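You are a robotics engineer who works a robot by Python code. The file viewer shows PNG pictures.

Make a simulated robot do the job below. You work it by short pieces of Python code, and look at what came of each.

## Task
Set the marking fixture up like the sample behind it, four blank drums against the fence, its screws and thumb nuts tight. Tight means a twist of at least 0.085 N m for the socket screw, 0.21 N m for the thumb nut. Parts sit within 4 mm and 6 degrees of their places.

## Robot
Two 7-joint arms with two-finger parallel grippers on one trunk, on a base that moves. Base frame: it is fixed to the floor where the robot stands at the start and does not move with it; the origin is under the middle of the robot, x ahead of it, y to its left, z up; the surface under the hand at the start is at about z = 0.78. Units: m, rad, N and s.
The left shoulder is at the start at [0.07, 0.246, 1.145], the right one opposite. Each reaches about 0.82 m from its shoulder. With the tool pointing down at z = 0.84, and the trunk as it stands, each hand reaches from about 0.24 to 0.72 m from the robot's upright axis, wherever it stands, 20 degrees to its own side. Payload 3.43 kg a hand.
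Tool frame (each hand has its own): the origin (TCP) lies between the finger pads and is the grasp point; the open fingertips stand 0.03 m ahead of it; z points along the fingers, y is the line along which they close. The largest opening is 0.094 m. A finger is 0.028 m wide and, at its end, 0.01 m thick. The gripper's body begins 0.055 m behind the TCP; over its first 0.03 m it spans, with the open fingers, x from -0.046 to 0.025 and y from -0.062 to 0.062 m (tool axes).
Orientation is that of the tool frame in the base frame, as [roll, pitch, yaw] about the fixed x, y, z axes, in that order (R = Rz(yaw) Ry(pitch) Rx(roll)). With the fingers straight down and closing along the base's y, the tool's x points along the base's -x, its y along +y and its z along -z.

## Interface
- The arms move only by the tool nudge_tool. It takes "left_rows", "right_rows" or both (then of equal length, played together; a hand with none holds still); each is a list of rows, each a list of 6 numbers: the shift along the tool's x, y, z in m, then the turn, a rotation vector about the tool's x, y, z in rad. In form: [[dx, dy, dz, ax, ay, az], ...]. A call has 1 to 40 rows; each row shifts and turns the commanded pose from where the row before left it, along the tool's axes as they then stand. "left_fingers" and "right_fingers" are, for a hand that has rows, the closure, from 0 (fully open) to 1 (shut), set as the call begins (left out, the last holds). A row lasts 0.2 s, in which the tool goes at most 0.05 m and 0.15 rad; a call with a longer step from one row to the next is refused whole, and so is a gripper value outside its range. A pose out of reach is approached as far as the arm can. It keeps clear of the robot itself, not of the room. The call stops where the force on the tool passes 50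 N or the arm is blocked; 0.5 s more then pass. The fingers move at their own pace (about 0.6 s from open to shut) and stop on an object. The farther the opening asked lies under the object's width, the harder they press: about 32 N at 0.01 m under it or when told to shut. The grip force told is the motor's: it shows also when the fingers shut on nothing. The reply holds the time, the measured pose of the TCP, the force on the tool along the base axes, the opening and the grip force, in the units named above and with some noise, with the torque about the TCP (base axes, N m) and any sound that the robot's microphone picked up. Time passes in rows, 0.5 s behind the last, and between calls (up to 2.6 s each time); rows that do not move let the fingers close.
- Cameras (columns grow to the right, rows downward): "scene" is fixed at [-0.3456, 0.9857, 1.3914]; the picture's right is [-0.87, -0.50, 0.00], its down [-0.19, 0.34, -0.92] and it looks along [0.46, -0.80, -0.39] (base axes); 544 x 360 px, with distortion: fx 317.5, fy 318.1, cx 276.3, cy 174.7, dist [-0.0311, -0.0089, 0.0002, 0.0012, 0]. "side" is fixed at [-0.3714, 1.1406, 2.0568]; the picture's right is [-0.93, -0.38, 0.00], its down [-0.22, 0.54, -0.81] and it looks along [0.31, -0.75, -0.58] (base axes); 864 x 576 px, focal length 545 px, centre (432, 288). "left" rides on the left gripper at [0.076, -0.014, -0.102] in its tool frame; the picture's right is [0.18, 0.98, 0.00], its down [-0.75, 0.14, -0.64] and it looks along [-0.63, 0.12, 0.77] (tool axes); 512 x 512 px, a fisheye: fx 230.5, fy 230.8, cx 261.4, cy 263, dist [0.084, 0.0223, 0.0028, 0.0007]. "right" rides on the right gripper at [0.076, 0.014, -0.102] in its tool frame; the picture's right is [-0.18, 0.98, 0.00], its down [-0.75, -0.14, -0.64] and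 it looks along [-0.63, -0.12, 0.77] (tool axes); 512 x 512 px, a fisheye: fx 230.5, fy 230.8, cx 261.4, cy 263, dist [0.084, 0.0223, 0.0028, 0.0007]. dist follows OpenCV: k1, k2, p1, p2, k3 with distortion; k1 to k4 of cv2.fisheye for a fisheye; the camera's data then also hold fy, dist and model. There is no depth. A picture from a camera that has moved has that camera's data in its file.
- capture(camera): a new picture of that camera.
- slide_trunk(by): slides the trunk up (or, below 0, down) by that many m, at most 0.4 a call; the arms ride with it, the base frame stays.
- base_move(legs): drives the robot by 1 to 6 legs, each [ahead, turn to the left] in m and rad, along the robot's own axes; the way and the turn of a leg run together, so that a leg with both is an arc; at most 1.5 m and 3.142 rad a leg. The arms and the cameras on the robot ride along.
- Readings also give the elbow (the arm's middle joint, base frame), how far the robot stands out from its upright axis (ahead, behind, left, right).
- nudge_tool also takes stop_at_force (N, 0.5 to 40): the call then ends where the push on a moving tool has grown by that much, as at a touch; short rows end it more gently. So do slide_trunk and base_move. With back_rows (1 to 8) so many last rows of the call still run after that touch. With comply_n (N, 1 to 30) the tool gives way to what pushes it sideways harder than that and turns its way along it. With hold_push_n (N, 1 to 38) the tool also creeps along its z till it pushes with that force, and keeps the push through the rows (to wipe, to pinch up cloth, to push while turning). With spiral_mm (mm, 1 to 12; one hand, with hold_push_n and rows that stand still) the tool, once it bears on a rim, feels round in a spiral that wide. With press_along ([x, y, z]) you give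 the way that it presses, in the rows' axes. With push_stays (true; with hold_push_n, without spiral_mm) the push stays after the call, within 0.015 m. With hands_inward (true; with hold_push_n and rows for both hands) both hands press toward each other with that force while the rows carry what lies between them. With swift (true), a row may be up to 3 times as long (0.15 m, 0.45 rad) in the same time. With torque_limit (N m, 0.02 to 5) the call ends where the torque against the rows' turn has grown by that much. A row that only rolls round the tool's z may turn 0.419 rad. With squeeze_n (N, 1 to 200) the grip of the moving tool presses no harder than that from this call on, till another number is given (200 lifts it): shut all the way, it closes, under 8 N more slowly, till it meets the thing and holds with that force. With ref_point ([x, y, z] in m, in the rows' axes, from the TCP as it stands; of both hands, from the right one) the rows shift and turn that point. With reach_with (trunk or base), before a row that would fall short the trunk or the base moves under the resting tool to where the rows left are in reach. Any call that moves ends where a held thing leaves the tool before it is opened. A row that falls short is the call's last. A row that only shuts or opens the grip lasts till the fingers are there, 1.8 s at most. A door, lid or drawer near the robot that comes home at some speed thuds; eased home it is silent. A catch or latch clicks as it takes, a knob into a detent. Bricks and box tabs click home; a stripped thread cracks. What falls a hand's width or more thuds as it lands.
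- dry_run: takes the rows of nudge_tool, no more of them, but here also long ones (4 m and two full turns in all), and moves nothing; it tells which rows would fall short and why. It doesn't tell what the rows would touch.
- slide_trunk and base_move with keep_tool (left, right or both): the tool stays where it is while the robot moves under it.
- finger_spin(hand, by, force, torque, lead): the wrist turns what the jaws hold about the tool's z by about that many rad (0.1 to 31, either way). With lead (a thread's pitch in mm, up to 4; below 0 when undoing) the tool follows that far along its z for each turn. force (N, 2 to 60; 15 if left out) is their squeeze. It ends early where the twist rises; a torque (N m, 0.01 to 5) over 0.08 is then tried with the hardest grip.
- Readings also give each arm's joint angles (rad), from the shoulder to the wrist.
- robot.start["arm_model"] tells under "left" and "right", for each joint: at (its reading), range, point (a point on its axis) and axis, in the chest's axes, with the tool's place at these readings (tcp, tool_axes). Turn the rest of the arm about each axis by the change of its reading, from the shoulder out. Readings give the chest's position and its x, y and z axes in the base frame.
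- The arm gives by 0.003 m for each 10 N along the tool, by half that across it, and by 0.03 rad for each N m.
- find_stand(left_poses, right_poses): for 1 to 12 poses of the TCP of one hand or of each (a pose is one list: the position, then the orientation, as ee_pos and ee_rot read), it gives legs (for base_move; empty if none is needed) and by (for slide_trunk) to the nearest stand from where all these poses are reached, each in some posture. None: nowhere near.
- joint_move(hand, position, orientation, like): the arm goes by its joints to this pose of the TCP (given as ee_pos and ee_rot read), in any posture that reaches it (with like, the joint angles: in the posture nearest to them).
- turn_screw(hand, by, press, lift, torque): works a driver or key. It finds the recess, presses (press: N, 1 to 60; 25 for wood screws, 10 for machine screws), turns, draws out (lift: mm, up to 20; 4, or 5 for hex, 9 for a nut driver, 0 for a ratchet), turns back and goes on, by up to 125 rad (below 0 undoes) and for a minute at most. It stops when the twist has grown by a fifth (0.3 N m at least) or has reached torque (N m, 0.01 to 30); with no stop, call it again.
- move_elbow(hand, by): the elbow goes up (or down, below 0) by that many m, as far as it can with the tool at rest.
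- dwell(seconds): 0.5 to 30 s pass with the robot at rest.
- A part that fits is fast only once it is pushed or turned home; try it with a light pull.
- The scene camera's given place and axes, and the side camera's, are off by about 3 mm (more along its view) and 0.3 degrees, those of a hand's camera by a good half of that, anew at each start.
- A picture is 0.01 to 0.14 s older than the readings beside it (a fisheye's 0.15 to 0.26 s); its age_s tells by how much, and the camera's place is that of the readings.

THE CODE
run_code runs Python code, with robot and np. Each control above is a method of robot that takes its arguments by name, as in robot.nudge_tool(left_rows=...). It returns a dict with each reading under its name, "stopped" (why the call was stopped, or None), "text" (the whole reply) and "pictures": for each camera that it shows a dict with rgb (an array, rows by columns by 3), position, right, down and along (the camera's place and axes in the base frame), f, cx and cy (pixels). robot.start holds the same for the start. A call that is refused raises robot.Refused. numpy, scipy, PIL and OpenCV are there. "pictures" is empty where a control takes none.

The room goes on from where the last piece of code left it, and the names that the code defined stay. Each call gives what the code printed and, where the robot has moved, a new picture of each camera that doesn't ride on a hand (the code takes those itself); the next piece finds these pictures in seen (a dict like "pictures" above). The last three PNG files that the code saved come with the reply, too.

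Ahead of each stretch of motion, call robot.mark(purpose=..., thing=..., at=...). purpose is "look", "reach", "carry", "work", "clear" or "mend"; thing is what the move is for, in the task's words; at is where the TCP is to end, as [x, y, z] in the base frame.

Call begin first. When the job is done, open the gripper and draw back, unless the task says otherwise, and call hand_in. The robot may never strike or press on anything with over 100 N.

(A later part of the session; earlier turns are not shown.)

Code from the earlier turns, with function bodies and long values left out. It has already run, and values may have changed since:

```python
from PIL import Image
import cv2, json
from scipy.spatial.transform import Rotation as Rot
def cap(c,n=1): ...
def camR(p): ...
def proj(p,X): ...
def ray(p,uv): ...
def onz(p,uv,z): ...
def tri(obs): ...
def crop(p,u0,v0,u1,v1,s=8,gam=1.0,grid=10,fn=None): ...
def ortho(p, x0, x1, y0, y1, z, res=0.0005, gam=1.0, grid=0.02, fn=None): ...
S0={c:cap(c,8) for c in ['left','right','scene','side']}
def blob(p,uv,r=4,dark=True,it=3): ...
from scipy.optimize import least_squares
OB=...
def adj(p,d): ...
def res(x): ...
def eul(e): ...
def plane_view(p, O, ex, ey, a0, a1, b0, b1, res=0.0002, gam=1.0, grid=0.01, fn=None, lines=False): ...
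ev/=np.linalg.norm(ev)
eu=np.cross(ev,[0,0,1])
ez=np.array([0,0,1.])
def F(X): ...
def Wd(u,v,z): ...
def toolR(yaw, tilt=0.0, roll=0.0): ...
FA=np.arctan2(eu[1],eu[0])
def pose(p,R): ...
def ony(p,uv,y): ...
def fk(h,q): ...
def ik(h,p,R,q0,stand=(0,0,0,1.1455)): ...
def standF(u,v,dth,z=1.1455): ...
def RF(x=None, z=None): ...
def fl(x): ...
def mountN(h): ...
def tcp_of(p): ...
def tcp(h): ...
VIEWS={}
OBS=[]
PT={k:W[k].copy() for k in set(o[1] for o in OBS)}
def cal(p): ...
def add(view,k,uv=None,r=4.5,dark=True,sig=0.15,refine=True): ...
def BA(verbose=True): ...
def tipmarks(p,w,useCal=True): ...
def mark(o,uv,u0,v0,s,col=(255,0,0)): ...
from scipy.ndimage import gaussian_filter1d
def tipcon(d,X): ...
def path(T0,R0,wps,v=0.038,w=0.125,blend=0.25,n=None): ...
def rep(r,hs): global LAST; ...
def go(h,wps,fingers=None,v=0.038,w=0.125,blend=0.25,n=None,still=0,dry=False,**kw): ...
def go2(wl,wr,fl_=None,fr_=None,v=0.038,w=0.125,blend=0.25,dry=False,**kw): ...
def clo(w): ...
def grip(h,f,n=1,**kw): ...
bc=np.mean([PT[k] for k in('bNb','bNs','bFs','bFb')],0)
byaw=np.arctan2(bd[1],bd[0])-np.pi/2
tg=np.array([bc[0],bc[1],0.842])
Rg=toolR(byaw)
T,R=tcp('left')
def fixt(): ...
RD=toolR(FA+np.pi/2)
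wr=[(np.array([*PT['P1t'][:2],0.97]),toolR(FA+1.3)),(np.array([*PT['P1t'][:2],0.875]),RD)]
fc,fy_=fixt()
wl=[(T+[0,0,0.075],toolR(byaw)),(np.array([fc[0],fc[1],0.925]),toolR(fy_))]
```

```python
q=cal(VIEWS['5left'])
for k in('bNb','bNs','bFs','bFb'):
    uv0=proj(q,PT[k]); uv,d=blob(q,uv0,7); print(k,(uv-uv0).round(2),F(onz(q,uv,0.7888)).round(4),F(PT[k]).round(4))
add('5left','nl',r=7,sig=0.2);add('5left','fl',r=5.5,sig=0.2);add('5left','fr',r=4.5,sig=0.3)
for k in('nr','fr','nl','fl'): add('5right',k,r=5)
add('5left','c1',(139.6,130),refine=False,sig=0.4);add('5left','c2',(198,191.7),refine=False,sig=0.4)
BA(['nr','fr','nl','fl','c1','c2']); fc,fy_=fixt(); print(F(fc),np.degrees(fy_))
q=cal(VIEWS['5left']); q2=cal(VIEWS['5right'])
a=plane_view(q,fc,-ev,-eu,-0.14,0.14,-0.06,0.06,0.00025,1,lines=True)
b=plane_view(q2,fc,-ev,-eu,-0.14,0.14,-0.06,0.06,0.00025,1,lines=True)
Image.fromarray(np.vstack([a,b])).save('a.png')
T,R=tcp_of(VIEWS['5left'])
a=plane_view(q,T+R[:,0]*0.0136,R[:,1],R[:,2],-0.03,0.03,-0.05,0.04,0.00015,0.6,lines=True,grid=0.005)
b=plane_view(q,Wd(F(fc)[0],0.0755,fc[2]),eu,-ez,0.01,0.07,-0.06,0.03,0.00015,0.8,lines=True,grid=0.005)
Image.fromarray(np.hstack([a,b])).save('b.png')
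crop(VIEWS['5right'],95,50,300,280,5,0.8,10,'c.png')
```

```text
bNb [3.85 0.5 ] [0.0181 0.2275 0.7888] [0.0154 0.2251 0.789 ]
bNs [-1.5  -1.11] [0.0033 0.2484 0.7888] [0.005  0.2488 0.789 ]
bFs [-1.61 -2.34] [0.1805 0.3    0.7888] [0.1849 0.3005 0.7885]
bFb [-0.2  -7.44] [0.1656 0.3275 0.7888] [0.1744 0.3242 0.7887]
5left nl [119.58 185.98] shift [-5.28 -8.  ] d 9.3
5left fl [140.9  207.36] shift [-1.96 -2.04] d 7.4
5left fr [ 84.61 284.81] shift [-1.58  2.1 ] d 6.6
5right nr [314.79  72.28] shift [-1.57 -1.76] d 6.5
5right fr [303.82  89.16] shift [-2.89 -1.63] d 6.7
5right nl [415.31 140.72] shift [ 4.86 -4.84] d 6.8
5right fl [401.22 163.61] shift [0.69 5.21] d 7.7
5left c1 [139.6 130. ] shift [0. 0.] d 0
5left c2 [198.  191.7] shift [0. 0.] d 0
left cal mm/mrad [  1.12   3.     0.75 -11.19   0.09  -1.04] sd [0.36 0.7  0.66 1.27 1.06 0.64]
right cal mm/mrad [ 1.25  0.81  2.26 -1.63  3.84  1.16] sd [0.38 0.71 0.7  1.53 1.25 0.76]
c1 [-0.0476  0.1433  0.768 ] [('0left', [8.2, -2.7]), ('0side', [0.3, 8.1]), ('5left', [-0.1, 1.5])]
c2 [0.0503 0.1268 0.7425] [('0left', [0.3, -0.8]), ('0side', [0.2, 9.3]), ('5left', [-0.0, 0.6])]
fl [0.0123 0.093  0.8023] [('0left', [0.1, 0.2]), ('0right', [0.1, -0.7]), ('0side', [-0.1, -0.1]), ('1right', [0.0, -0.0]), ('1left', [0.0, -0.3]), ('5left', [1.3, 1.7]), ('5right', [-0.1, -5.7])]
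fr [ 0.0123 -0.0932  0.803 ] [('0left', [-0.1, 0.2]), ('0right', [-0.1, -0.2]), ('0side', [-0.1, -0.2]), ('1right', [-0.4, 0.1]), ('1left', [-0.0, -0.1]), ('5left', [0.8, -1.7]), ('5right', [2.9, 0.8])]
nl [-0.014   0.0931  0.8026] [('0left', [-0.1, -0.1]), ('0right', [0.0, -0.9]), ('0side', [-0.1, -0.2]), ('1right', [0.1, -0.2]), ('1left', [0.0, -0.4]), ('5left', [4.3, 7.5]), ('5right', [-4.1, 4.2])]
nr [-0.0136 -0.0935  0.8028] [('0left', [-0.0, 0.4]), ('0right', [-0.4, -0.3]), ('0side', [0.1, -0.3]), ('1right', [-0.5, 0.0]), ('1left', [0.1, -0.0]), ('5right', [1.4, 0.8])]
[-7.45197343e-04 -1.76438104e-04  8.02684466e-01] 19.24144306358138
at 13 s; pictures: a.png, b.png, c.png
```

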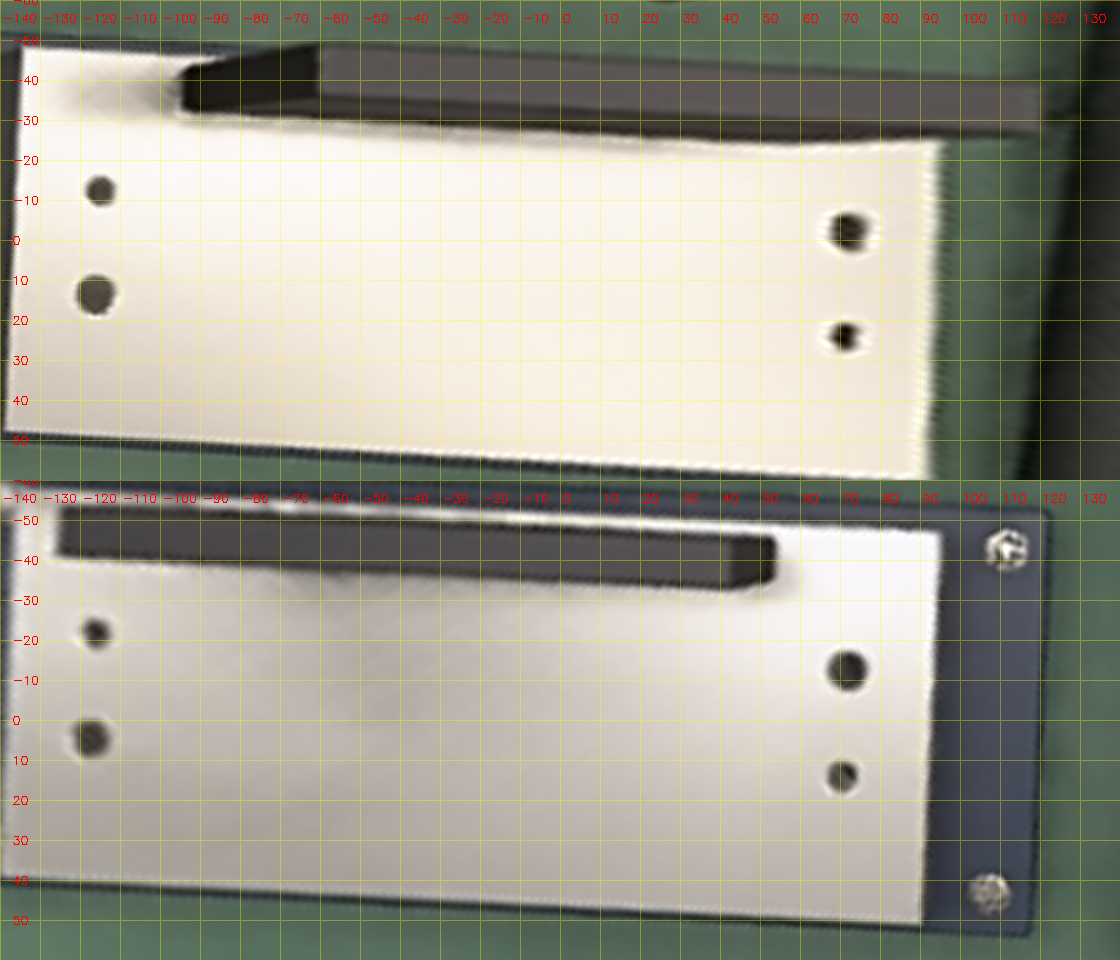

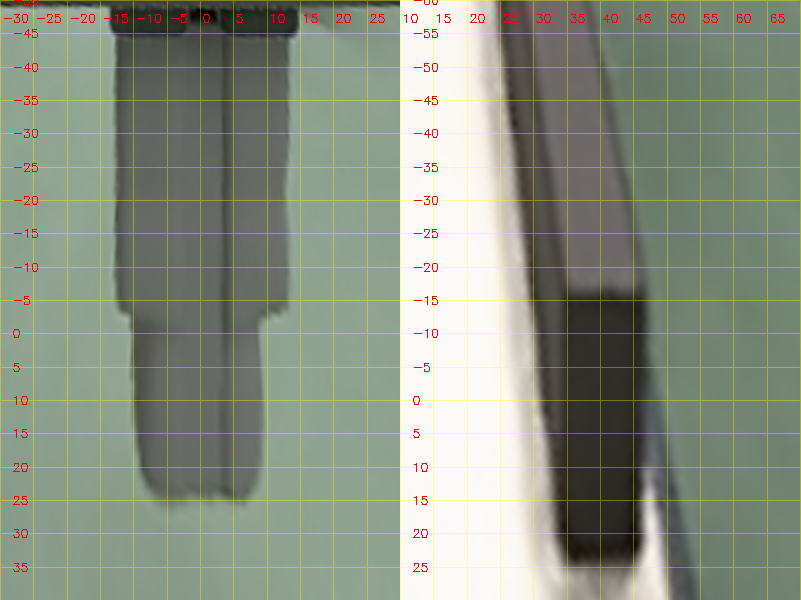

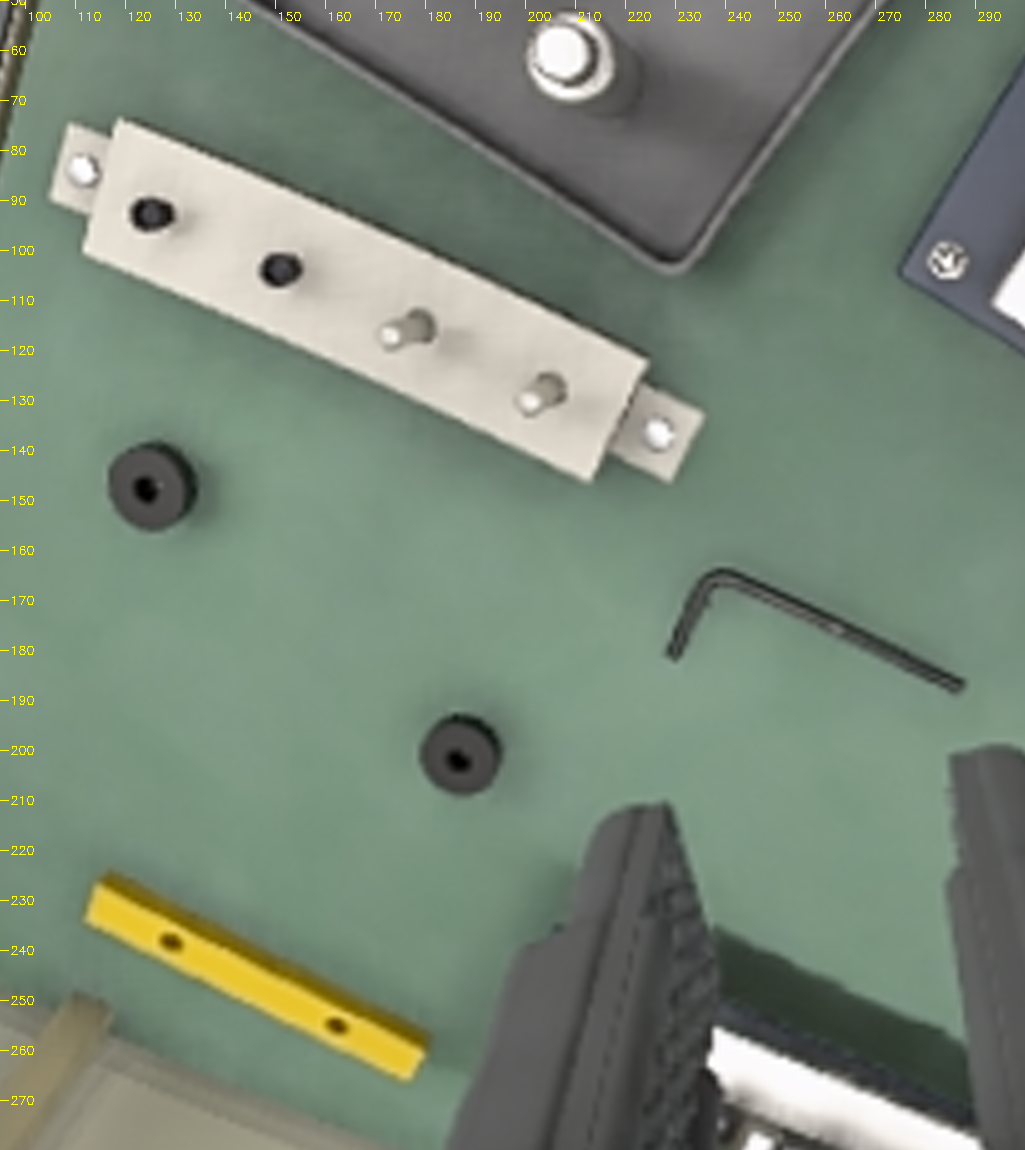

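```python
OBS[:]=[o for o in OBS if o[0] not in('5left','5right')]; BA(False)
VIEWS['5left']=cap('left',8);VIEWS['5right']=cap('right',8)
print(F(tcp_of(VIEWS['5left'])[0]),F(tcp_of(VIEWS['5right'])[0]))
q=cal(VIEWS['5left'])
for k in('bNb','bNs','bFs','bFb'):
    uv0=proj(q,PT[k]); uv,d=blob(q,uv0,7); print(k,(uv-uv0).round(2),F(onz(q,uv,0.7888)).round(4),F(PT[k]).round(4))
add('5left','nl',r=7,sig=0.2);add('5left','fl',r=5.5,sig=0.2);add('5left','fr',r=4.5,sig=0.3)
for k in('nr','fr','nl','fl'): add('5right',k,r=5)
BA(['nr','fr','nl','fl','c1','c2']); fc,fy_=fixt(); print(F(fc),np.degrees(fy_))
q=cal(VIEWS['5left']); q2=cal(VIEWS['5right'])
a=plane_view(q,fc,-ev,-eu,-0.14,0.14,-0.06,0.06,0.00025,1,lines=True)
b=plane_view(q2,fc,-ev,-eu,-0.14,0.14,-0.06,0.06,0.00025,1,lines=True)
Image.fromarray(np.vstack([a,b])).save('a.png')
T,R=tcp_of(VIEWS['5left'])
a=plane_view(q,T+R[:,0]*0.0136,R[:,1],R[:,2],-0.03,0.03,-0.05,0.04,0.00015,0.6,lines=True,grid=0.005)
b=plane_view(q,Wd(F(fc)[0],0.0755,fc[2]),eu,-ez,0.01,0.07,-0.06,0.03,0.00015,0.8,lines=True,grid=0.005)
Image.fromarray(np.hstack([a,b])).save('b.png')
crop(VIEWS['5right'],80,40,300,290,5,0.8,10,'c.png')
```

```text
left cal mm/mrad [ 1.19  1.25 -0.59 -5.92 -2.42 -0.36] sd [0.6  0.67 0.57 1.63 1.15 0.86]
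right cal mm/mrad [ 0.84 -0.27  1.74  2.31  0.55  1.28] sd [0.31 0.51 0.65 1.68 1.23 0.76]
[0.07291609 0.21336939 0.91992833] [ 0.11599773 -0.10958816  1.06027697]
bNb [3.83 0.45] [0.0181 0.2275 0.7888] [0.0154 0.2251 0.789 ]
bNs [-1.47 -1.1 ] [0.0033 0.2484 0.7888] [0.005  0.2488 0.789 ]
bFs [-1.59 -2.21] [0.1807 0.2999 0.7888] [0.1849 0.3005 0.7885]
bFb [-0.19 -7.45] [0.1656 0.3275 0.7888] [0.1744 0.3242 0.7887]
5left nl [119.61 185.98] shift [-5.25 -8.  ] d 9.3
5left fl [144.07 210.69] shift [1.21 1.3 ] d 8.2
5left fr [ 84.6  284.83] shift [-1.59  2.12] d 6.6
5right nr [314.79  72.3 ] shift [-1.56 -1.74] d 6.5
5right fr [303.8   89.22] shift [-2.91 -1.58] d 6.6
5right nl [415.31 140.73] shift [ 4.86 -4.83] d 6.8
5right fl [401.2  163.73] shift [0.67 5.33] d 7.7
left cal mm/mrad [ 1.06  2.19  0.42 -9.04 -0.25 -0.73] sd [0.36 0.71 0.63 1.33 1.08 0.68]
right cal mm/mrad [ 1.16  0.87  2.49 -1.22  3.66  1.46] sd [0.44 0.78 0.69 1.67 1.26 0.83]
c1 [-0.0452  0.1292  0.7854] [('0left', [-0.0, -0.1]), ('0side', [-0.1, 0.0])]
c2 [0.0429 0.1289 0.7874] [('0left', [-0.0, -0.1]), ('0side', [-0.2, 0.0])]
fl [0.0131 0.0929 0.802 ] [('0left', [0.1, 0.6]), ('0right', [0.1, -0.4]), ('0side', [-0.2, -0.1]), ('1right', [0.0, 0.3]), ('1left', [-0.0, 0.1]), ('5left', [-1.2, -0.9]), ('5right', [-0.4, -5.6])]
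fr [ 0.0126 -0.0934  0.8026] [('0left', [-0.0, 0.2]), ('0right', [-0.2, -0.2]), ('0side', [-0.1, -0.1]), ('1right', [-0.4, 0.1]), ('1left', [-0.1, -0.1]), ('5left', [1.2, -1.7]), ('5right', [2.7, 0.7])]
nl [-0.0138  0.093   0.8022] [('0left', [-0.1, -0.0]), ('0right', [0.0, -0.9]), ('0side', [-0.0, -0.2]), ('1right', [0.1, -0.3]), ('1left', [0.0, -0.5]), ('5left', [4.6, 7.8]), ('5right', [-4.2, 4.1])]
nr [-0.0133 -0.0938  0.8021] [('0left', [0.0, 0.4]), ('0right', [-0.5, -0.2]), ('0side', [0.2, -0.2]), ('1right', [-0.5, 0.0]), ('1left', [0.0, -0.0]), ('5right', [1.1, 0.7])]
[-3.30541596e-04 -3.43098677e-04  8.02210709e-01] 19.187243179855777
at 13 s; pictures: a.png, b.png, c.png
```

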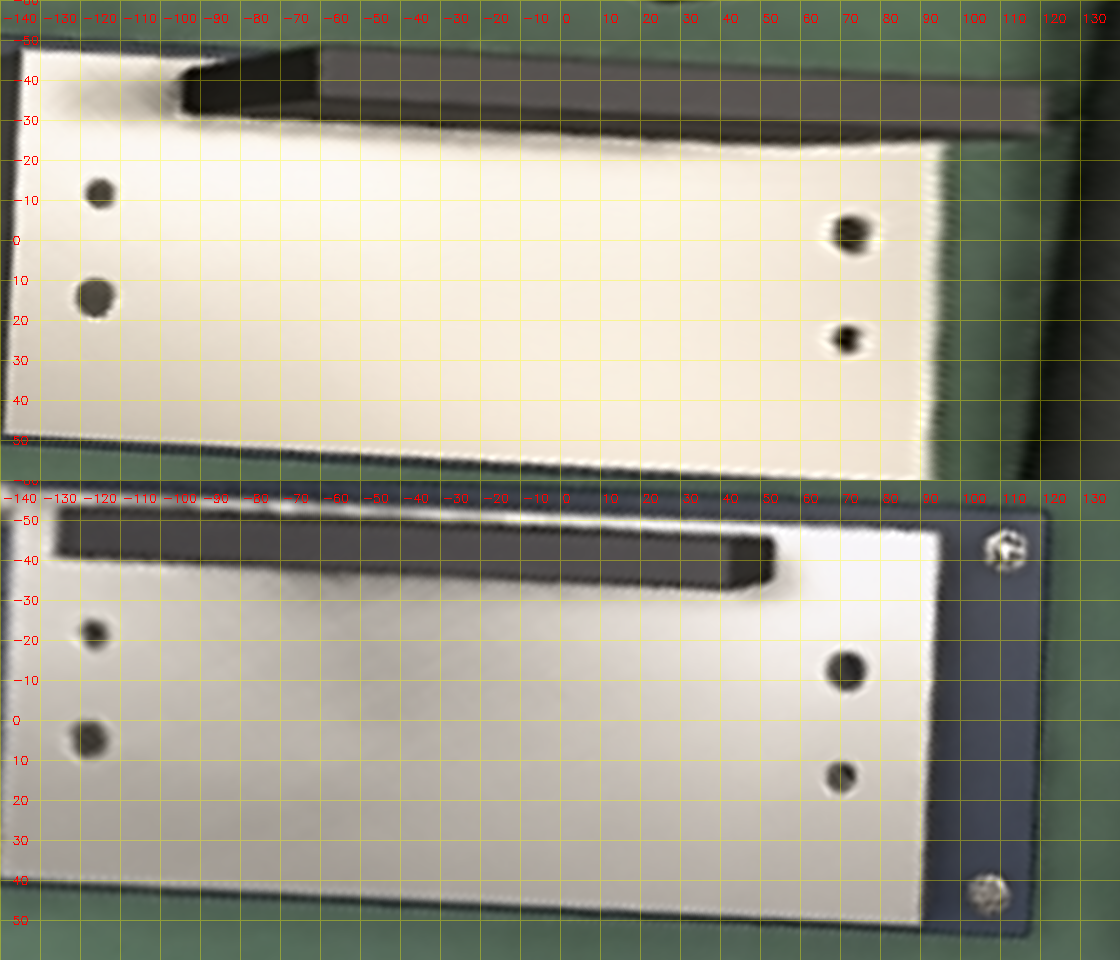

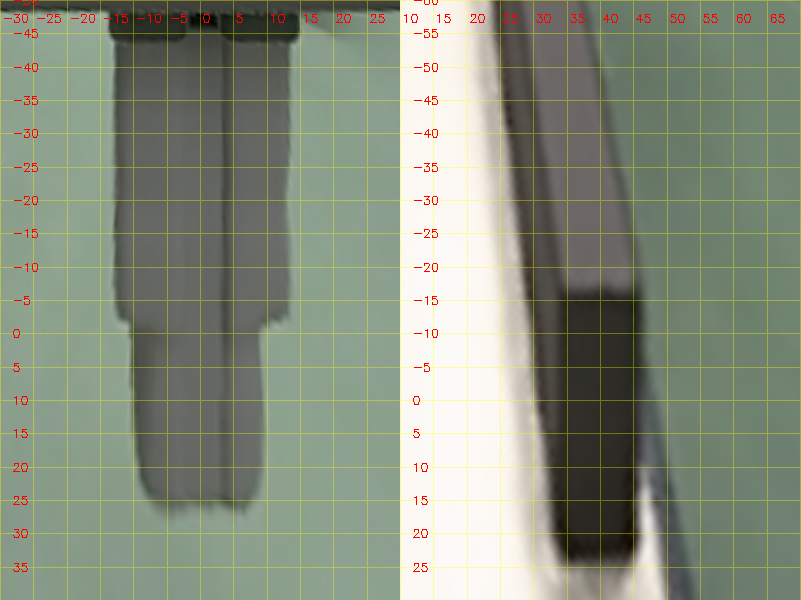

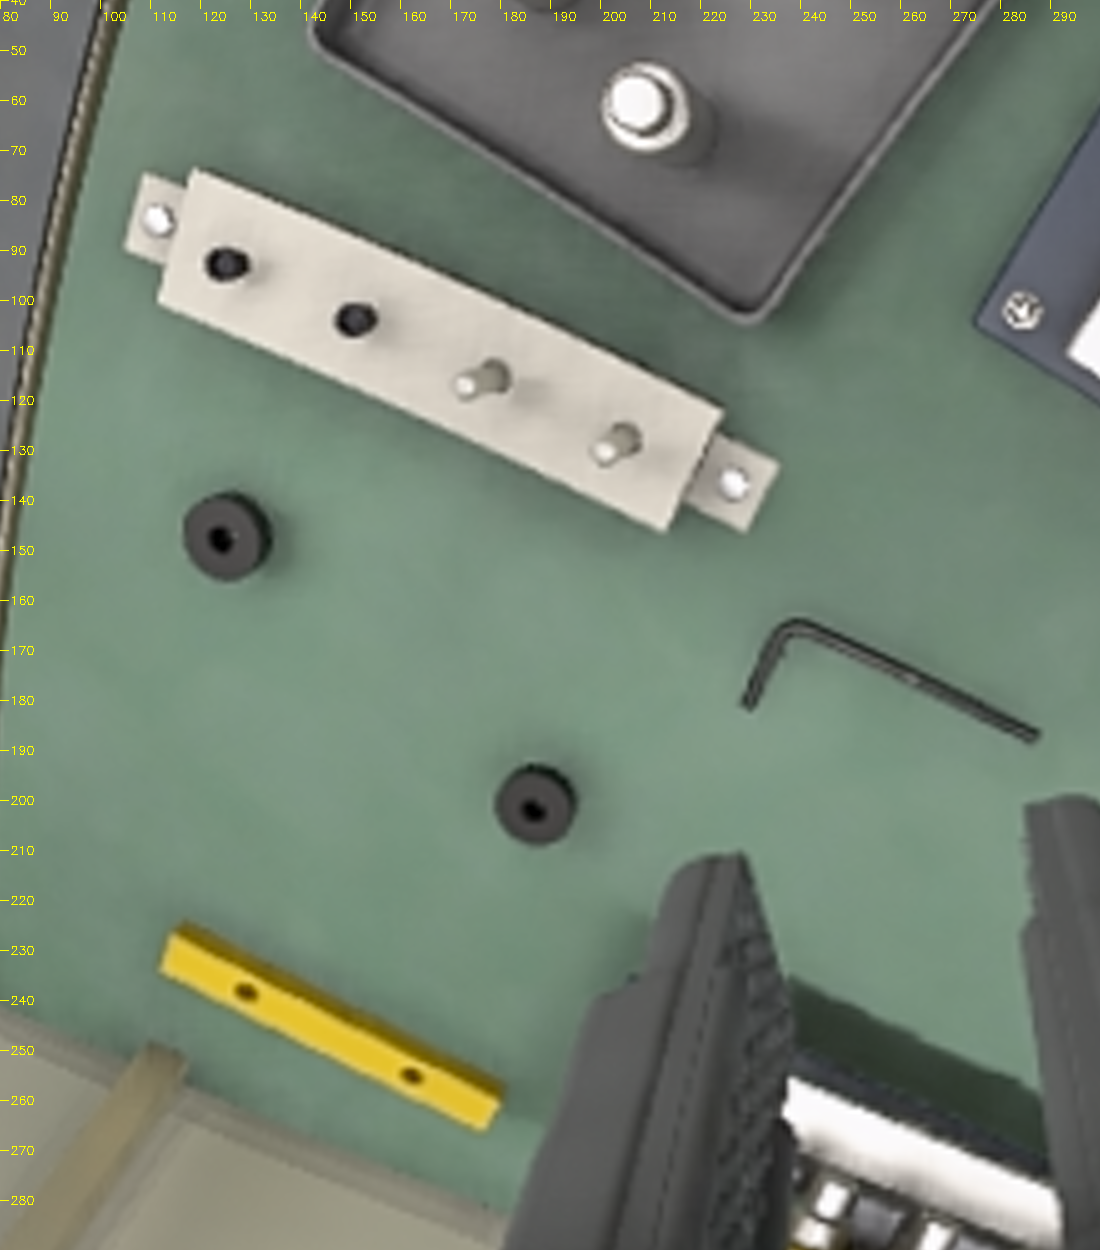

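```python
OBS[:]=[o for o in OBS if o[0] not in('5left','5right','3left')]
for i,o in enumerate(OBS):
    if o[0]=='2left': OBS[i]=(o[0],o[1],o[2],0.5)
BA(False); fc,fy_=fixt()
sd=cap('side',8)
for k in('bNb','bFs','bFb'):
    print(k,(blob(sd,OB[k]['side'],3)[0]-blob(S0['side'],OB[k]['side'],3)[0]).round(2))
bc=np.mean([PT[k] for k in('bNb','bNs','bFs','bFb')],0); print(F(bc))
Rg=toolR(byaw+np.pi/2)
robot.mark(purpose='mend',thing='V-block',at=fl([bc[0],bc[1],0.817]))
go('left',[(np.array([bc[0],bc[1],0.905]),Rg),(np.array([bc[0],bc[1],0.87]),Rg)],fingers=clo(0.072),still=2)
VIEWS['6left']=cap('left',8);VIEWS['6right']=cap('right',8)
crop(VIEWS['6left'],60,20,460,330,3,0.8,20,'a.png')
```

```text
left cal mm/mrad [ 1.1   1.35 -0.54 -6.41 -2.46 -0.43] sd [0.58 0.69 0.57 1.71 1.15 0.83]
right cal mm/mrad [ 0.82 -0.22  1.7   1.96  0.44  1.17] sd [0.31 0.51 0.65 1.7  1.26 0.76]
bNb [-1.1  -0.13]
bFs [-0.91  0.99]
bFb [-0.83  0.96]
[0.09472736 0.27458367 0.78910562]
t=16.3 stopped=None
 left F=[0.0946 0.2719 0.8702] z=[-0.002  0.004 -1.   ] x=[-0.913 -0.408  0.   ] f=[-0.7 -0.2 -0.5] tq=[-0.05, 0.01, -0.01] w=0.0723 grip=0.1 q=[2.334, 0.291, 0.077, 1.745, -0.26, -0.731, 0.721]
  >> left joints allow a turn about the tool's z of: [4.363, -3.142]
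at 16 s; pictures: scene, side, a.png
```

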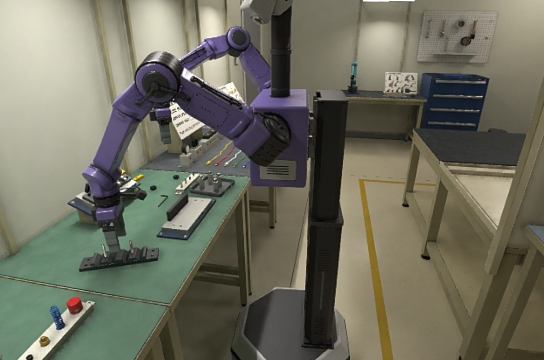

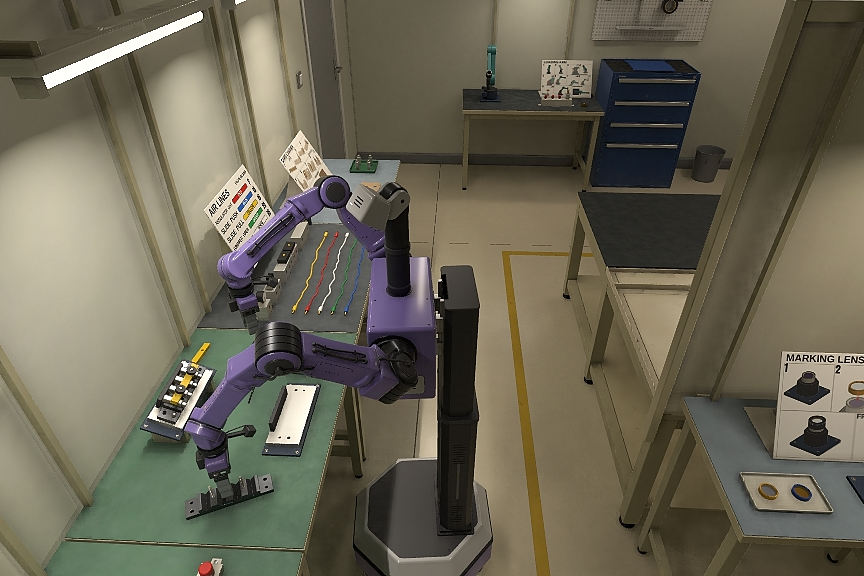

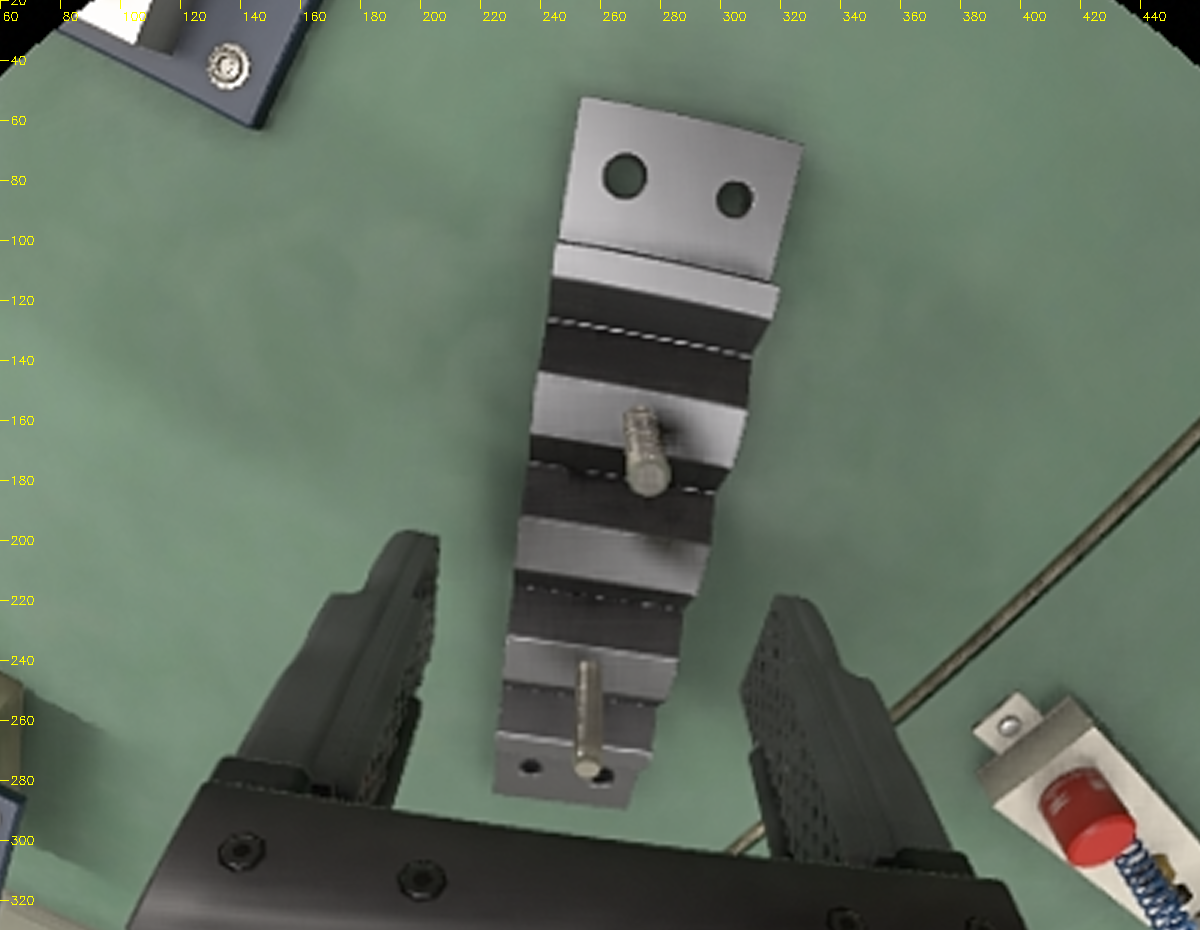

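```python
def gray(p): return p['rgb'].astype(np.float32).mean(2)
def samp(g,uv): 
    uv=np.asarray(uv,np.float32); 
    from scipy.ndimage import map_coordinates
    return map_coordinates(g,[uv[...,1],uv[...,0]],order=3,mode='nearest')
def edges(p,curves,rng=2.5,minc=4,ch=None):
    # curves: list of (N,3) world points, plus tangent points; returns found pixel points and normals
    out=[]; im=p['rgb'].astype(np.float32)
    from scipy.ndimage import map_coordinates,spline_filter
    if '_sp' not in p: p['_sp']=[spline_filter(im[...,c],3) for c in range(3)]
    for X,Tn in curves:
        a=proj(p,X); t=proj(p,X+Tn*1e-4)-a; t/=np.linalg.norm(t,axis=1)[:,None]; nrm=np.c_[-t[:,1],t[:,0]]
        s=np.arange(-rng,rng+1e-6,0.1); uv=a[:,None]+s[None,:,None]*nrm[:,None]
        prof=np.stack([map_coordinates(p['_sp'][c],[uv[...,1],uv[...,0]],order=3,prefilter=False,mode='nearest') for c in range(3)],-1)
        g=np.linalg.norm(gaussian_filter1d(prof,4,axis=1,order=1,mode='nearest'),axis=2)*10
        k=g.argmax(1); ok=(g.max(1)>minc)&(k>1)&(k<len(s)-2)
        out.append((a+s[k][:,None]*nrm,nrm,ok))
    return out
def seg(a,b,n=15):
    a=np.array(a,float);b=np.array(b,float); t=np.linspace(0.08,0.92,n)[:,None]; return a+t*(b-a),np.tile((b-a)/np.linalg.norm(b-a),(n,1))
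def circ(c,r,n=24,a0=0,a1=2*np.pi):
    t=np.linspace(a0,a1,n,endpoint=False); return np.array(c)+r*np.c_[np.cos(t),np.sin(t),0*t],np.c_[-np.sin(t),np.cos(t),0*t]
def fit(views,model,x0,rngs=(5,3,2),prior=None,show=None,minc=4):
    # model(x)-> list of curves (world)
    x=np.array(x0,float)
    for rg in rngs:
        E=[edges(p,model(x),rg,minc) for p in views]
        def rs(y):
            cs=model(y); r=[]
            for p,e in zip(views,E):
                for (X,_),(pt,nr,ok) in zip(cs,e): r.append(((proj(p,X)-pt)*nr).sum(1)[ok]/0.3)
            if prior is not None: r.append((y-np.array(x0))/np.array(prior))
            return np.concatenate(r)
        o=least_squares(rs,x,loss='cauchy',x_scale=1e-3); x=o.x
    print('fit rms px',round(0.3*np.median(np.abs(o.fun))*1.48,2),'n',len(o.fun))
    if show:
        ims=[]
        for p in views:
            uv=np.vstack([proj(p,X) for X,_ in model(x)]); u0,v0=np.floor(uv.min(0)-12);u1,v1=np.ceil(uv.max(0)+12); s=min(12,900/max(u1-u0,v1-v0))
            im=crop(p,u0,v0,u1,v1,s,0.8,10 if s>4 else 20)
            for a in uv: cv2.circle(im,(int(round((a[0]-u0)*s)),int(round((a[1]-v0)*s))),1,(255,0,0),-1)
            ims.append(im)
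        hh=max(i.shape[0] for i in ims); Image.fromarray(np.hstack([np.pad(i,((0,hh-i.shape[0]),(0,0),(0,0))) for i in ims])).save(show)
    return x
def place(curves,x,y,z,yaw):
    R=Rot.from_euler('z',yaw).as_matrix(); return [(X@R.T+[x,y,z],Tn@R.T) for X,Tn in curves]
# block model: local x across (to the fence), y along (to the left), z=0 its underside
def blockcurves(hw=0.026,hl=0.109,rb=0.0046,rs_=0.0038,ends=(-1,1)):
    c=[]
    for s in ends:
        c+=[circ((-s*0.013,s*0.093,0.01),rb),circ((s*0.013,s*0.093,0.01),rs_),seg((-hw,s*hl,0.01),(hw,s*hl,0.01))]
        for sx in(-1,1): c.append(seg((sx*hw,s*0.085,0.01),(sx*hw,s*hl,0.01),8))
    for y0,y1 in((-0.076,-0.068),(-0.046,-0.030),(-0.008,0.008),(0.030,0.046),(0.068,0.076)):
        for sx in(-1,1): c.append(seg((sx*hw,y0,0.022),(sx*hw,y1,0.022),5))
    for y in(-0.068,-0.046,-0.030,-0.008,0.008,0.030,0.046): 
        c+= [seg((-hw,y,0.022),(-0.008,y,0.022),4),seg((0.008,y,0.022),(hw,y,0.022),4)]
    return c
q=cal(VIEWS['6left'])
a=onz(q,(268.3,78.5),0.789); b=onz(q,(236.5,275.3),0.789); c_=onz(q,(304.7,86.3),0.789)
yaw0=np.arctan2(*(b-a)[1::-1])-np.pi/2; m0=(b+c_)/2
x=fit([q],lambda x:place(blockcurves(x[4],x[5],x[6],x[7]),*x[:4]),[m0[0],m0[1],0.779,yaw0,0.026,0.109,0.0046,0.0038],show='a.png',prior=[.01,.01,.01,.1,.002,.002,.002,.002])
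print(F(x[:3]),np.degrees(x[3]),x[4:]); BX=x
for k in('nr','fr','nl','fl'): add('6right',k,r=5)
q=cal(VIEWS['6right']); o=crop(q,80,20,320,290,4.5,0.8,10)
for k in PT: mark(o,proj(q,PT[k]),80,20,4.5)
Image.fromarray(o).save('b.png')
```

```text
fit rms px 0.3 n 272
[0.09661735 0.27770921 0.77843624] -45.85955973733091 [0.02592553 0.10885322 0.00518654 0.00431099]
6right nr [319.55  74.48] shift [ 0.41 -0.12] d 5.2
6right fr [309.75  91.17] shift [ 0.26 -0.15] d 6.8
6right nl [412.57 145.87] shift [ 0.21 -0.1 ] d 5.0
6right fl [402.75 158.72] shift [ 0.26 -0.06] d 3.8
at 16 s; pictures: a.png, b.png
```

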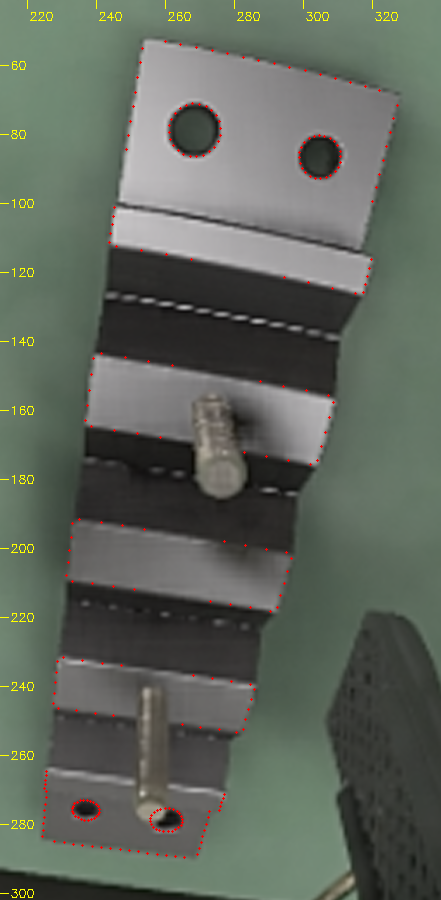

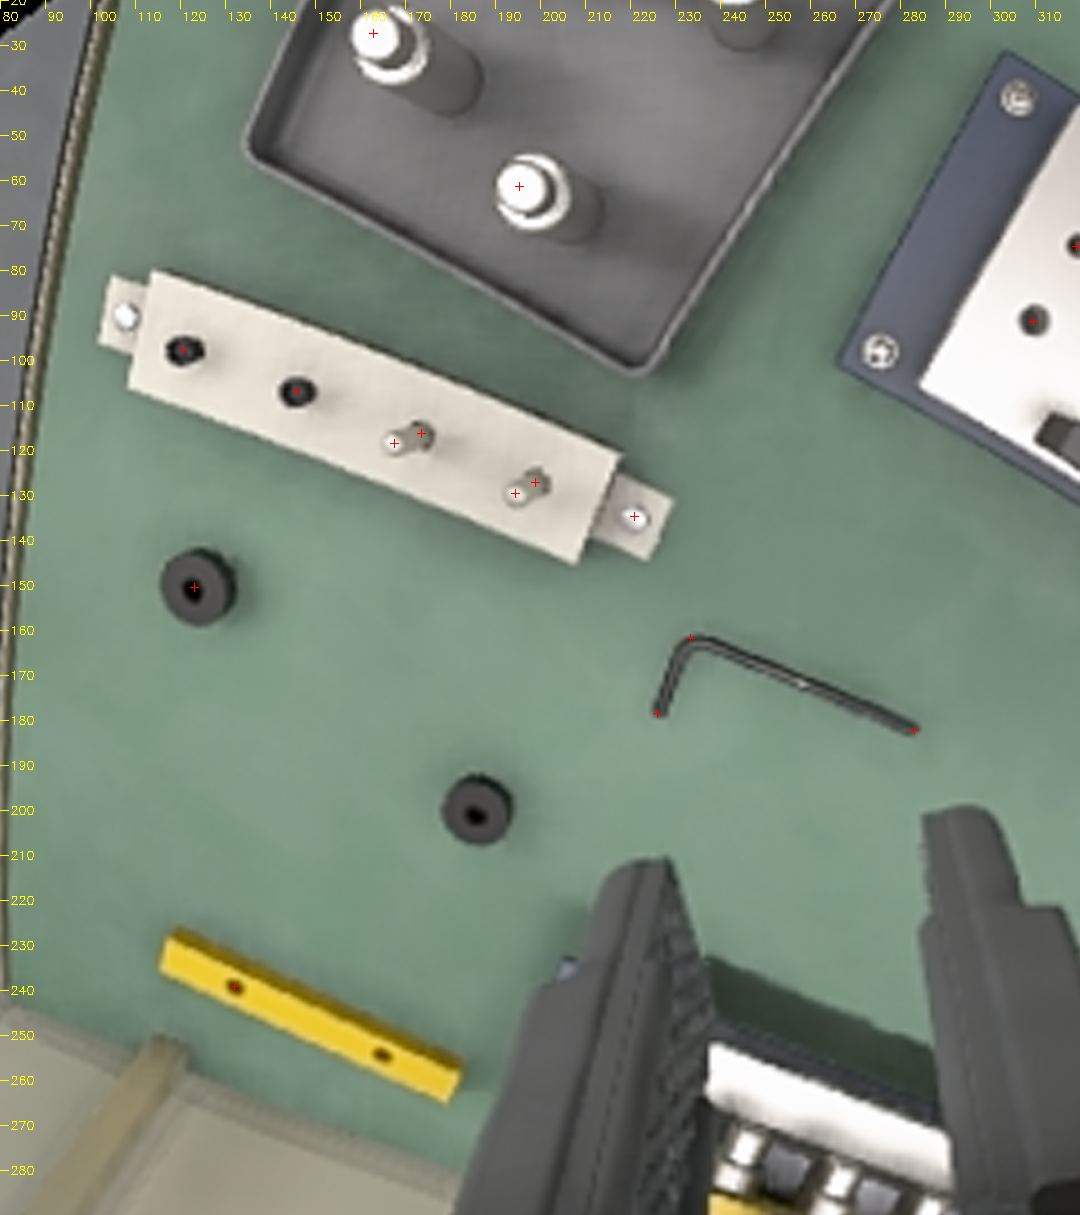

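```python
for k,uv in dict(D3=(195.8,61.5),D4=(162.8,27.6),S1=(145.7,107.3),S2=(120.2,98),P1t=(194.4,129.7),P2t=(167.3,118.5),N1=(122.7,150.8),Kl=(283.8,182.4),Ks=(226.3,179),rk=(221,135),Bh=(132,239.3)).items(): add('6right',k,uv,refine=False,sig=0.35)
PT['N2']=np.array([0.747,0.164,0.792]); add('6right','N2',(185.8,201.2),refine=False,sig=0.35); add('1right','N2',(194.4,216.4),refine=False,sig=0.35)
BA(['N1','N2','S1','S2','P1t','P2t','Bh','Kl','Ks','D3','D4','nr','fr','nl','fl'])
byaw=BX[3]; Rg=toolR(byaw+np.pi/2); tg=np.array([BX[0],BX[1],0.8165])
robot.mark(purpose='reach',thing='V-block',at=fl(tg))
go('left',[(tg+[0,0,0.03],Rg),(tg,Rg)],v=0.022)
grip('left',1.0,2)
robot.mark(purpose='carry',thing='V-block',at=fl([fc[0],fc[1],0.841]))
T,R=tcp('left'); go('left',[(T+[0,0,0.018],R)],v=0.008,still=2)
VIEWS['7left']=cap('left',8); crop(VIEWS['7left'],60,20,460,330,3,0.8,20,'a.png')
```

```text
6right D3 [195.8  61.5] shift [0. 0.] d 0
6right D4 [162.8  27.6] shift [0. 0.] d 0
6right S1 [145.7 107.3] shift [0. 0.] d 0
6right S2 [120.2  98. ] shift [0. 0.] d 0
6right P1t [194.4 129.7] shift [0. 0.] d 0
6right P2t [167.3 118.5] shift [0. 0.] d 0
6right N1 [122.7 150.8] shift [0. 0.] d 0
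6right Kl [283.8 182.4] shift [0. 0.] d 0
6right Ks [226.3 179. ] shift [0. 0.] d 0
6right rk [221. 135.] shift [0. 0.] d 0
6right Bh [132.  239.3] shift [0. 0.] d 0
6right N2 [185.8 201.2] shift [0. 0.] d 0
1right N2 [194.4 216.4] shift [0. 0.] d 0
left cal mm/mrad [ 0.97  1.65 -0.61 -7.22 -2.28 -0.91] sd [0.46 0.64 0.52 1.29 0.9  0.64]
right cal mm/mrad [ 0.8  -0.31  1.54  1.63  0.8   0.59] sd [0.32 0.51 0.63 1.22 0.89 0.69]
Bh [ 0.3907 -0.2762  0.7883] [('0right', [0.0, 0.2]), ('0side', [0.0, 0.0]), ('6right', [0.0, -0.0])]
D3 [ 0.0461 -0.2352  0.8451] [('0right', [0.2, -0.1]), ('0left', [0.1, -0.1]), ('0side', [-0.2, -0.0]), ('1right', [0.0, 0.0]), ('6right', [-0.1, -0.1])]
D4 [ 0.0242 -0.2858  0.8461] [('0right', [-0.2, -0.2]), ('0left', [0.2, 0.1]), ('0side', [-0.3, -0.2]), ('1right', [-0.1, 0.2]), ('6right', [0.1, -0.1])]
Kl [ 0.1551 -0.0508  0.7804] [('0right', [0.4, -0.2]), ('0side', [-0.0, -0.0]), ('1right', [0.0, -0.1]), ('6right', [-0.2, -0.0])]
Ks [ 0.1929 -0.1409  0.7808] [('0right', [0.2, -0.1]), ('0side', [-0.0, 0.0]), ('1right', [0.1, 0.4]), ('6right', [-0.0, -0.2])]
N1 [ 0.2123 -0.321   0.7911] [('0right', [-0.3, 0.1]), ('0left', [-0.1, 0.6]), ('1right', [0.1, 0.2]), ('6right', [0.2, -0.2])]
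N2 [ 0.2547 -0.1906  0.7956] [('6right', [0.1, -0.2]), ('1right', [-0.0, 0.3])]
P1t [ 0.1296 -0.2117  0.8185] [('0right', [-0.2, 0.2]), ('0left', [0.0, 0.5]), ('1right', [0.1, -0.1]), ('6right', [0.1, -0.1])]
P2t [ 0.1297 -0.2535  0.818 ] [('0right', [-0.4, -0.2]), ('0left', [-0.2, 0.7]), ('1right', [0.1, 0.1]), ('6right', [0.1, -0.0])]
S1 [ 0.1298 -0.2955  0.801 ] [('0right', [-0.0, -0.3]), ('0left', [0.2, 0.4]), ('0side', [0.2, -0.1]), ('1right', [0.1, 0.3]), ('6right', [0.0, -0.1])]
S2 [ 0.1296 -0.3373  0.8023] [('0right', [-0.2, -0.1]), ('0left', [0.1, 0.5]), ('0side', [0.3, -0.1]), ('1right', [-0.0, 0.4]), ('6right', [0.2, -0.1])]
fl [0.0124 0.0937 0.8024] [('0left', [0.1, 0.2]), ('0right', [-0.1, -0.6]), ('0side', [-0.0, -0.1]), ('1right', [0.1, 0.1]), ('1left', [-0.1, -0.2]), ('6right', [-0.0, 0.0])]
fr [ 0.0126 -0.092   0.803 ] [('0left', [0.2, 0.1]), ('0right', [-0.0, -0.4]), ('0side', [-0.1, 0.0]), ('1right', [-0.1, 0.0]), ('1left', [-0.1, -0.1]), ('6right', [-0.0, 0.1])]
nl [-0.0135  0.0938  0.8026] [('0left', [-0.0, 0.2]), ('0right', [-0.1, -0.6]), ('0side', [-0.1, -0.2]), ('1right', [0.1, 0.1]), ('1left', [-0.0, -0.2]), ('6right', [-0.0, 0.1])]
nr [-0.0134 -0.0921  0.8031] [('0left', [0.3, 0.2]), ('0right', [0.0, -0.4]), ('0side', [0.1, -0.1]), ('1right', [-0.0, -0.1]), ('1left', [-0.1, -0.0]), ('6right', [-0.1, 0.0])]
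t=17.7 stopped=None
 left F=[0.0978 0.2751 0.8164] z=[-0.003  0.001 -1.   ] x=[-0.911 -0.413  0.002] f=[ 0.5  0.8 -0.4] tq=[-0.01, 0.01, 0.0] w=0.0723 grip=0.0 q=[2.175, 0.281, 0.079, 1.669, -0.284, -0.632, 0.689]
  >> left joints allow a turn about the tool's z of: [4.363, -3.142]
t=18.7 stopped=None
 left F=[0.0982 0.2772 0.8165] z=[-0.001  0.003 -1.   ] x=[-0.906 -0.424 -0.001] f=[-1.5  2.5  1.8] tq=[-0.03, -0.11, 0.13] w=0.052 grip=31.7 q=[2.175, 0.278, 0.075, 1.67, -0.283, -0.625, 0.696]
  >> left joints allow a turn about the tool's z of: [4.363, -3.142]
t=20.8 stopped=None
 left F=[0.0976 0.2763 0.8347] z=[-0.002  0.002 -1.   ] x=[-0.909 -0.417  0.   ] f=[  0.    0.3 -15.1] tq=[0.0, 0.0, -0.03] w=0.0518 grip=31.0 q=[2.236, 0.288, 0.075, 1.703, -0.286, -0.658, 0.709]
  >> left joints allow a turn about the tool's z of: [4.363, -3.142]
at 21 s; pictures: scene, side, a.png
```

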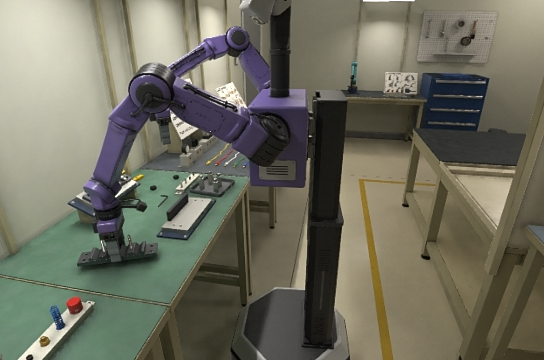

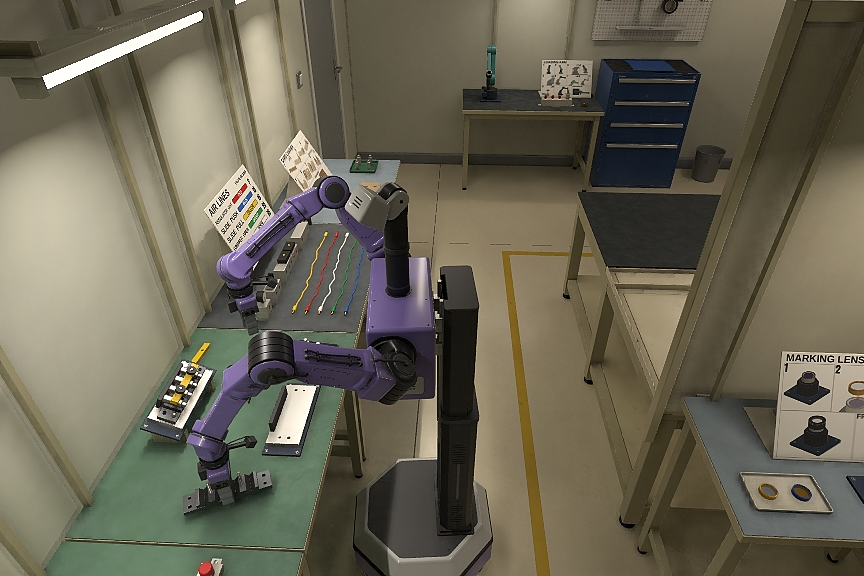

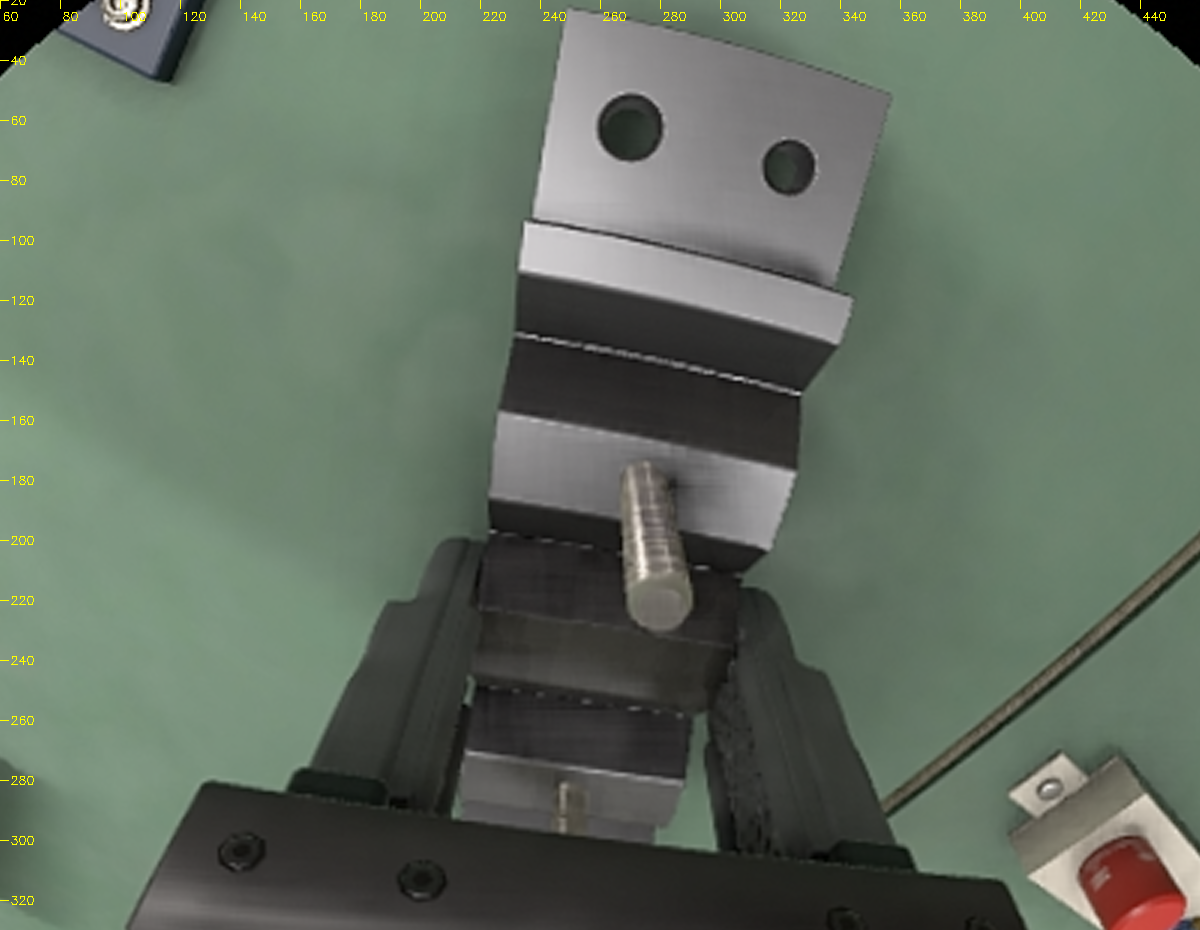

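```python
def place6(curves,p,R): return [(X@R.T+p,Tn@R.T) for X,Tn in curves]
BC=[c for c in blockcurves(0.026,0.109,0.0052,0.0043,ends=(-1,)) if c[0][:,1].max()<-0.02]
def block_in_hand(p,x0=None,show=None):
    q=cal(p); T,R=tcp_of(p)
    Rl=np.array([[0,-1,0],[-1,0,0],[0,0,-1.]])  # block axes in the tool frame
    x0=np.array([0,0,0.038,0,0,0]) if x0 is None else x0
    x=fit([q],lambda x:place6(BC,T+R@x[:3],R@Rot.from_rotvec(x[3:]).as_matrix()@Rl),x0,rngs=(6,4,2),prior=[.005,.005,.003,.01,.03,.03],show=show)
    return x,T+R@x[:3],R@Rot.from_rotvec(x[3:]).as_matrix()@Rl
xb,pb,Rb=block_in_hand(VIEWS['7left'],show='a.png'); print(xb.round(4),F(pb).round(4),Rot.from_matrix(Rb).as_euler('xyz').round(4))
fc,fy_=fixt(); T,R=tcp('left')
RP=toolR(fy_+np.pi/2)
wl=[(np.array([T[0],T[1],0.885]),toolR(byaw+np.pi/2)),(np.array([*(fc-0.012*eu)[:2],0.892]),RP)]
wr=[(np.array([*PT['P1t'][:2],0.95]),RD),(np.array([*PT['P1t'][:2],0.868]),RD)]
go2(wl,wr,v=0.03,w=0.1,dry=True)
```

```text
fit rms px 0.36 n 129
[-0.001   0.0012  0.0351 -0.0088  0.0011  0.0016] [0.0979 0.2779 0.7996] [-0.0015  0.0117 -0.807 ]
16 every row is in reach
at 21 s; pictures: scene, side, a.png
```

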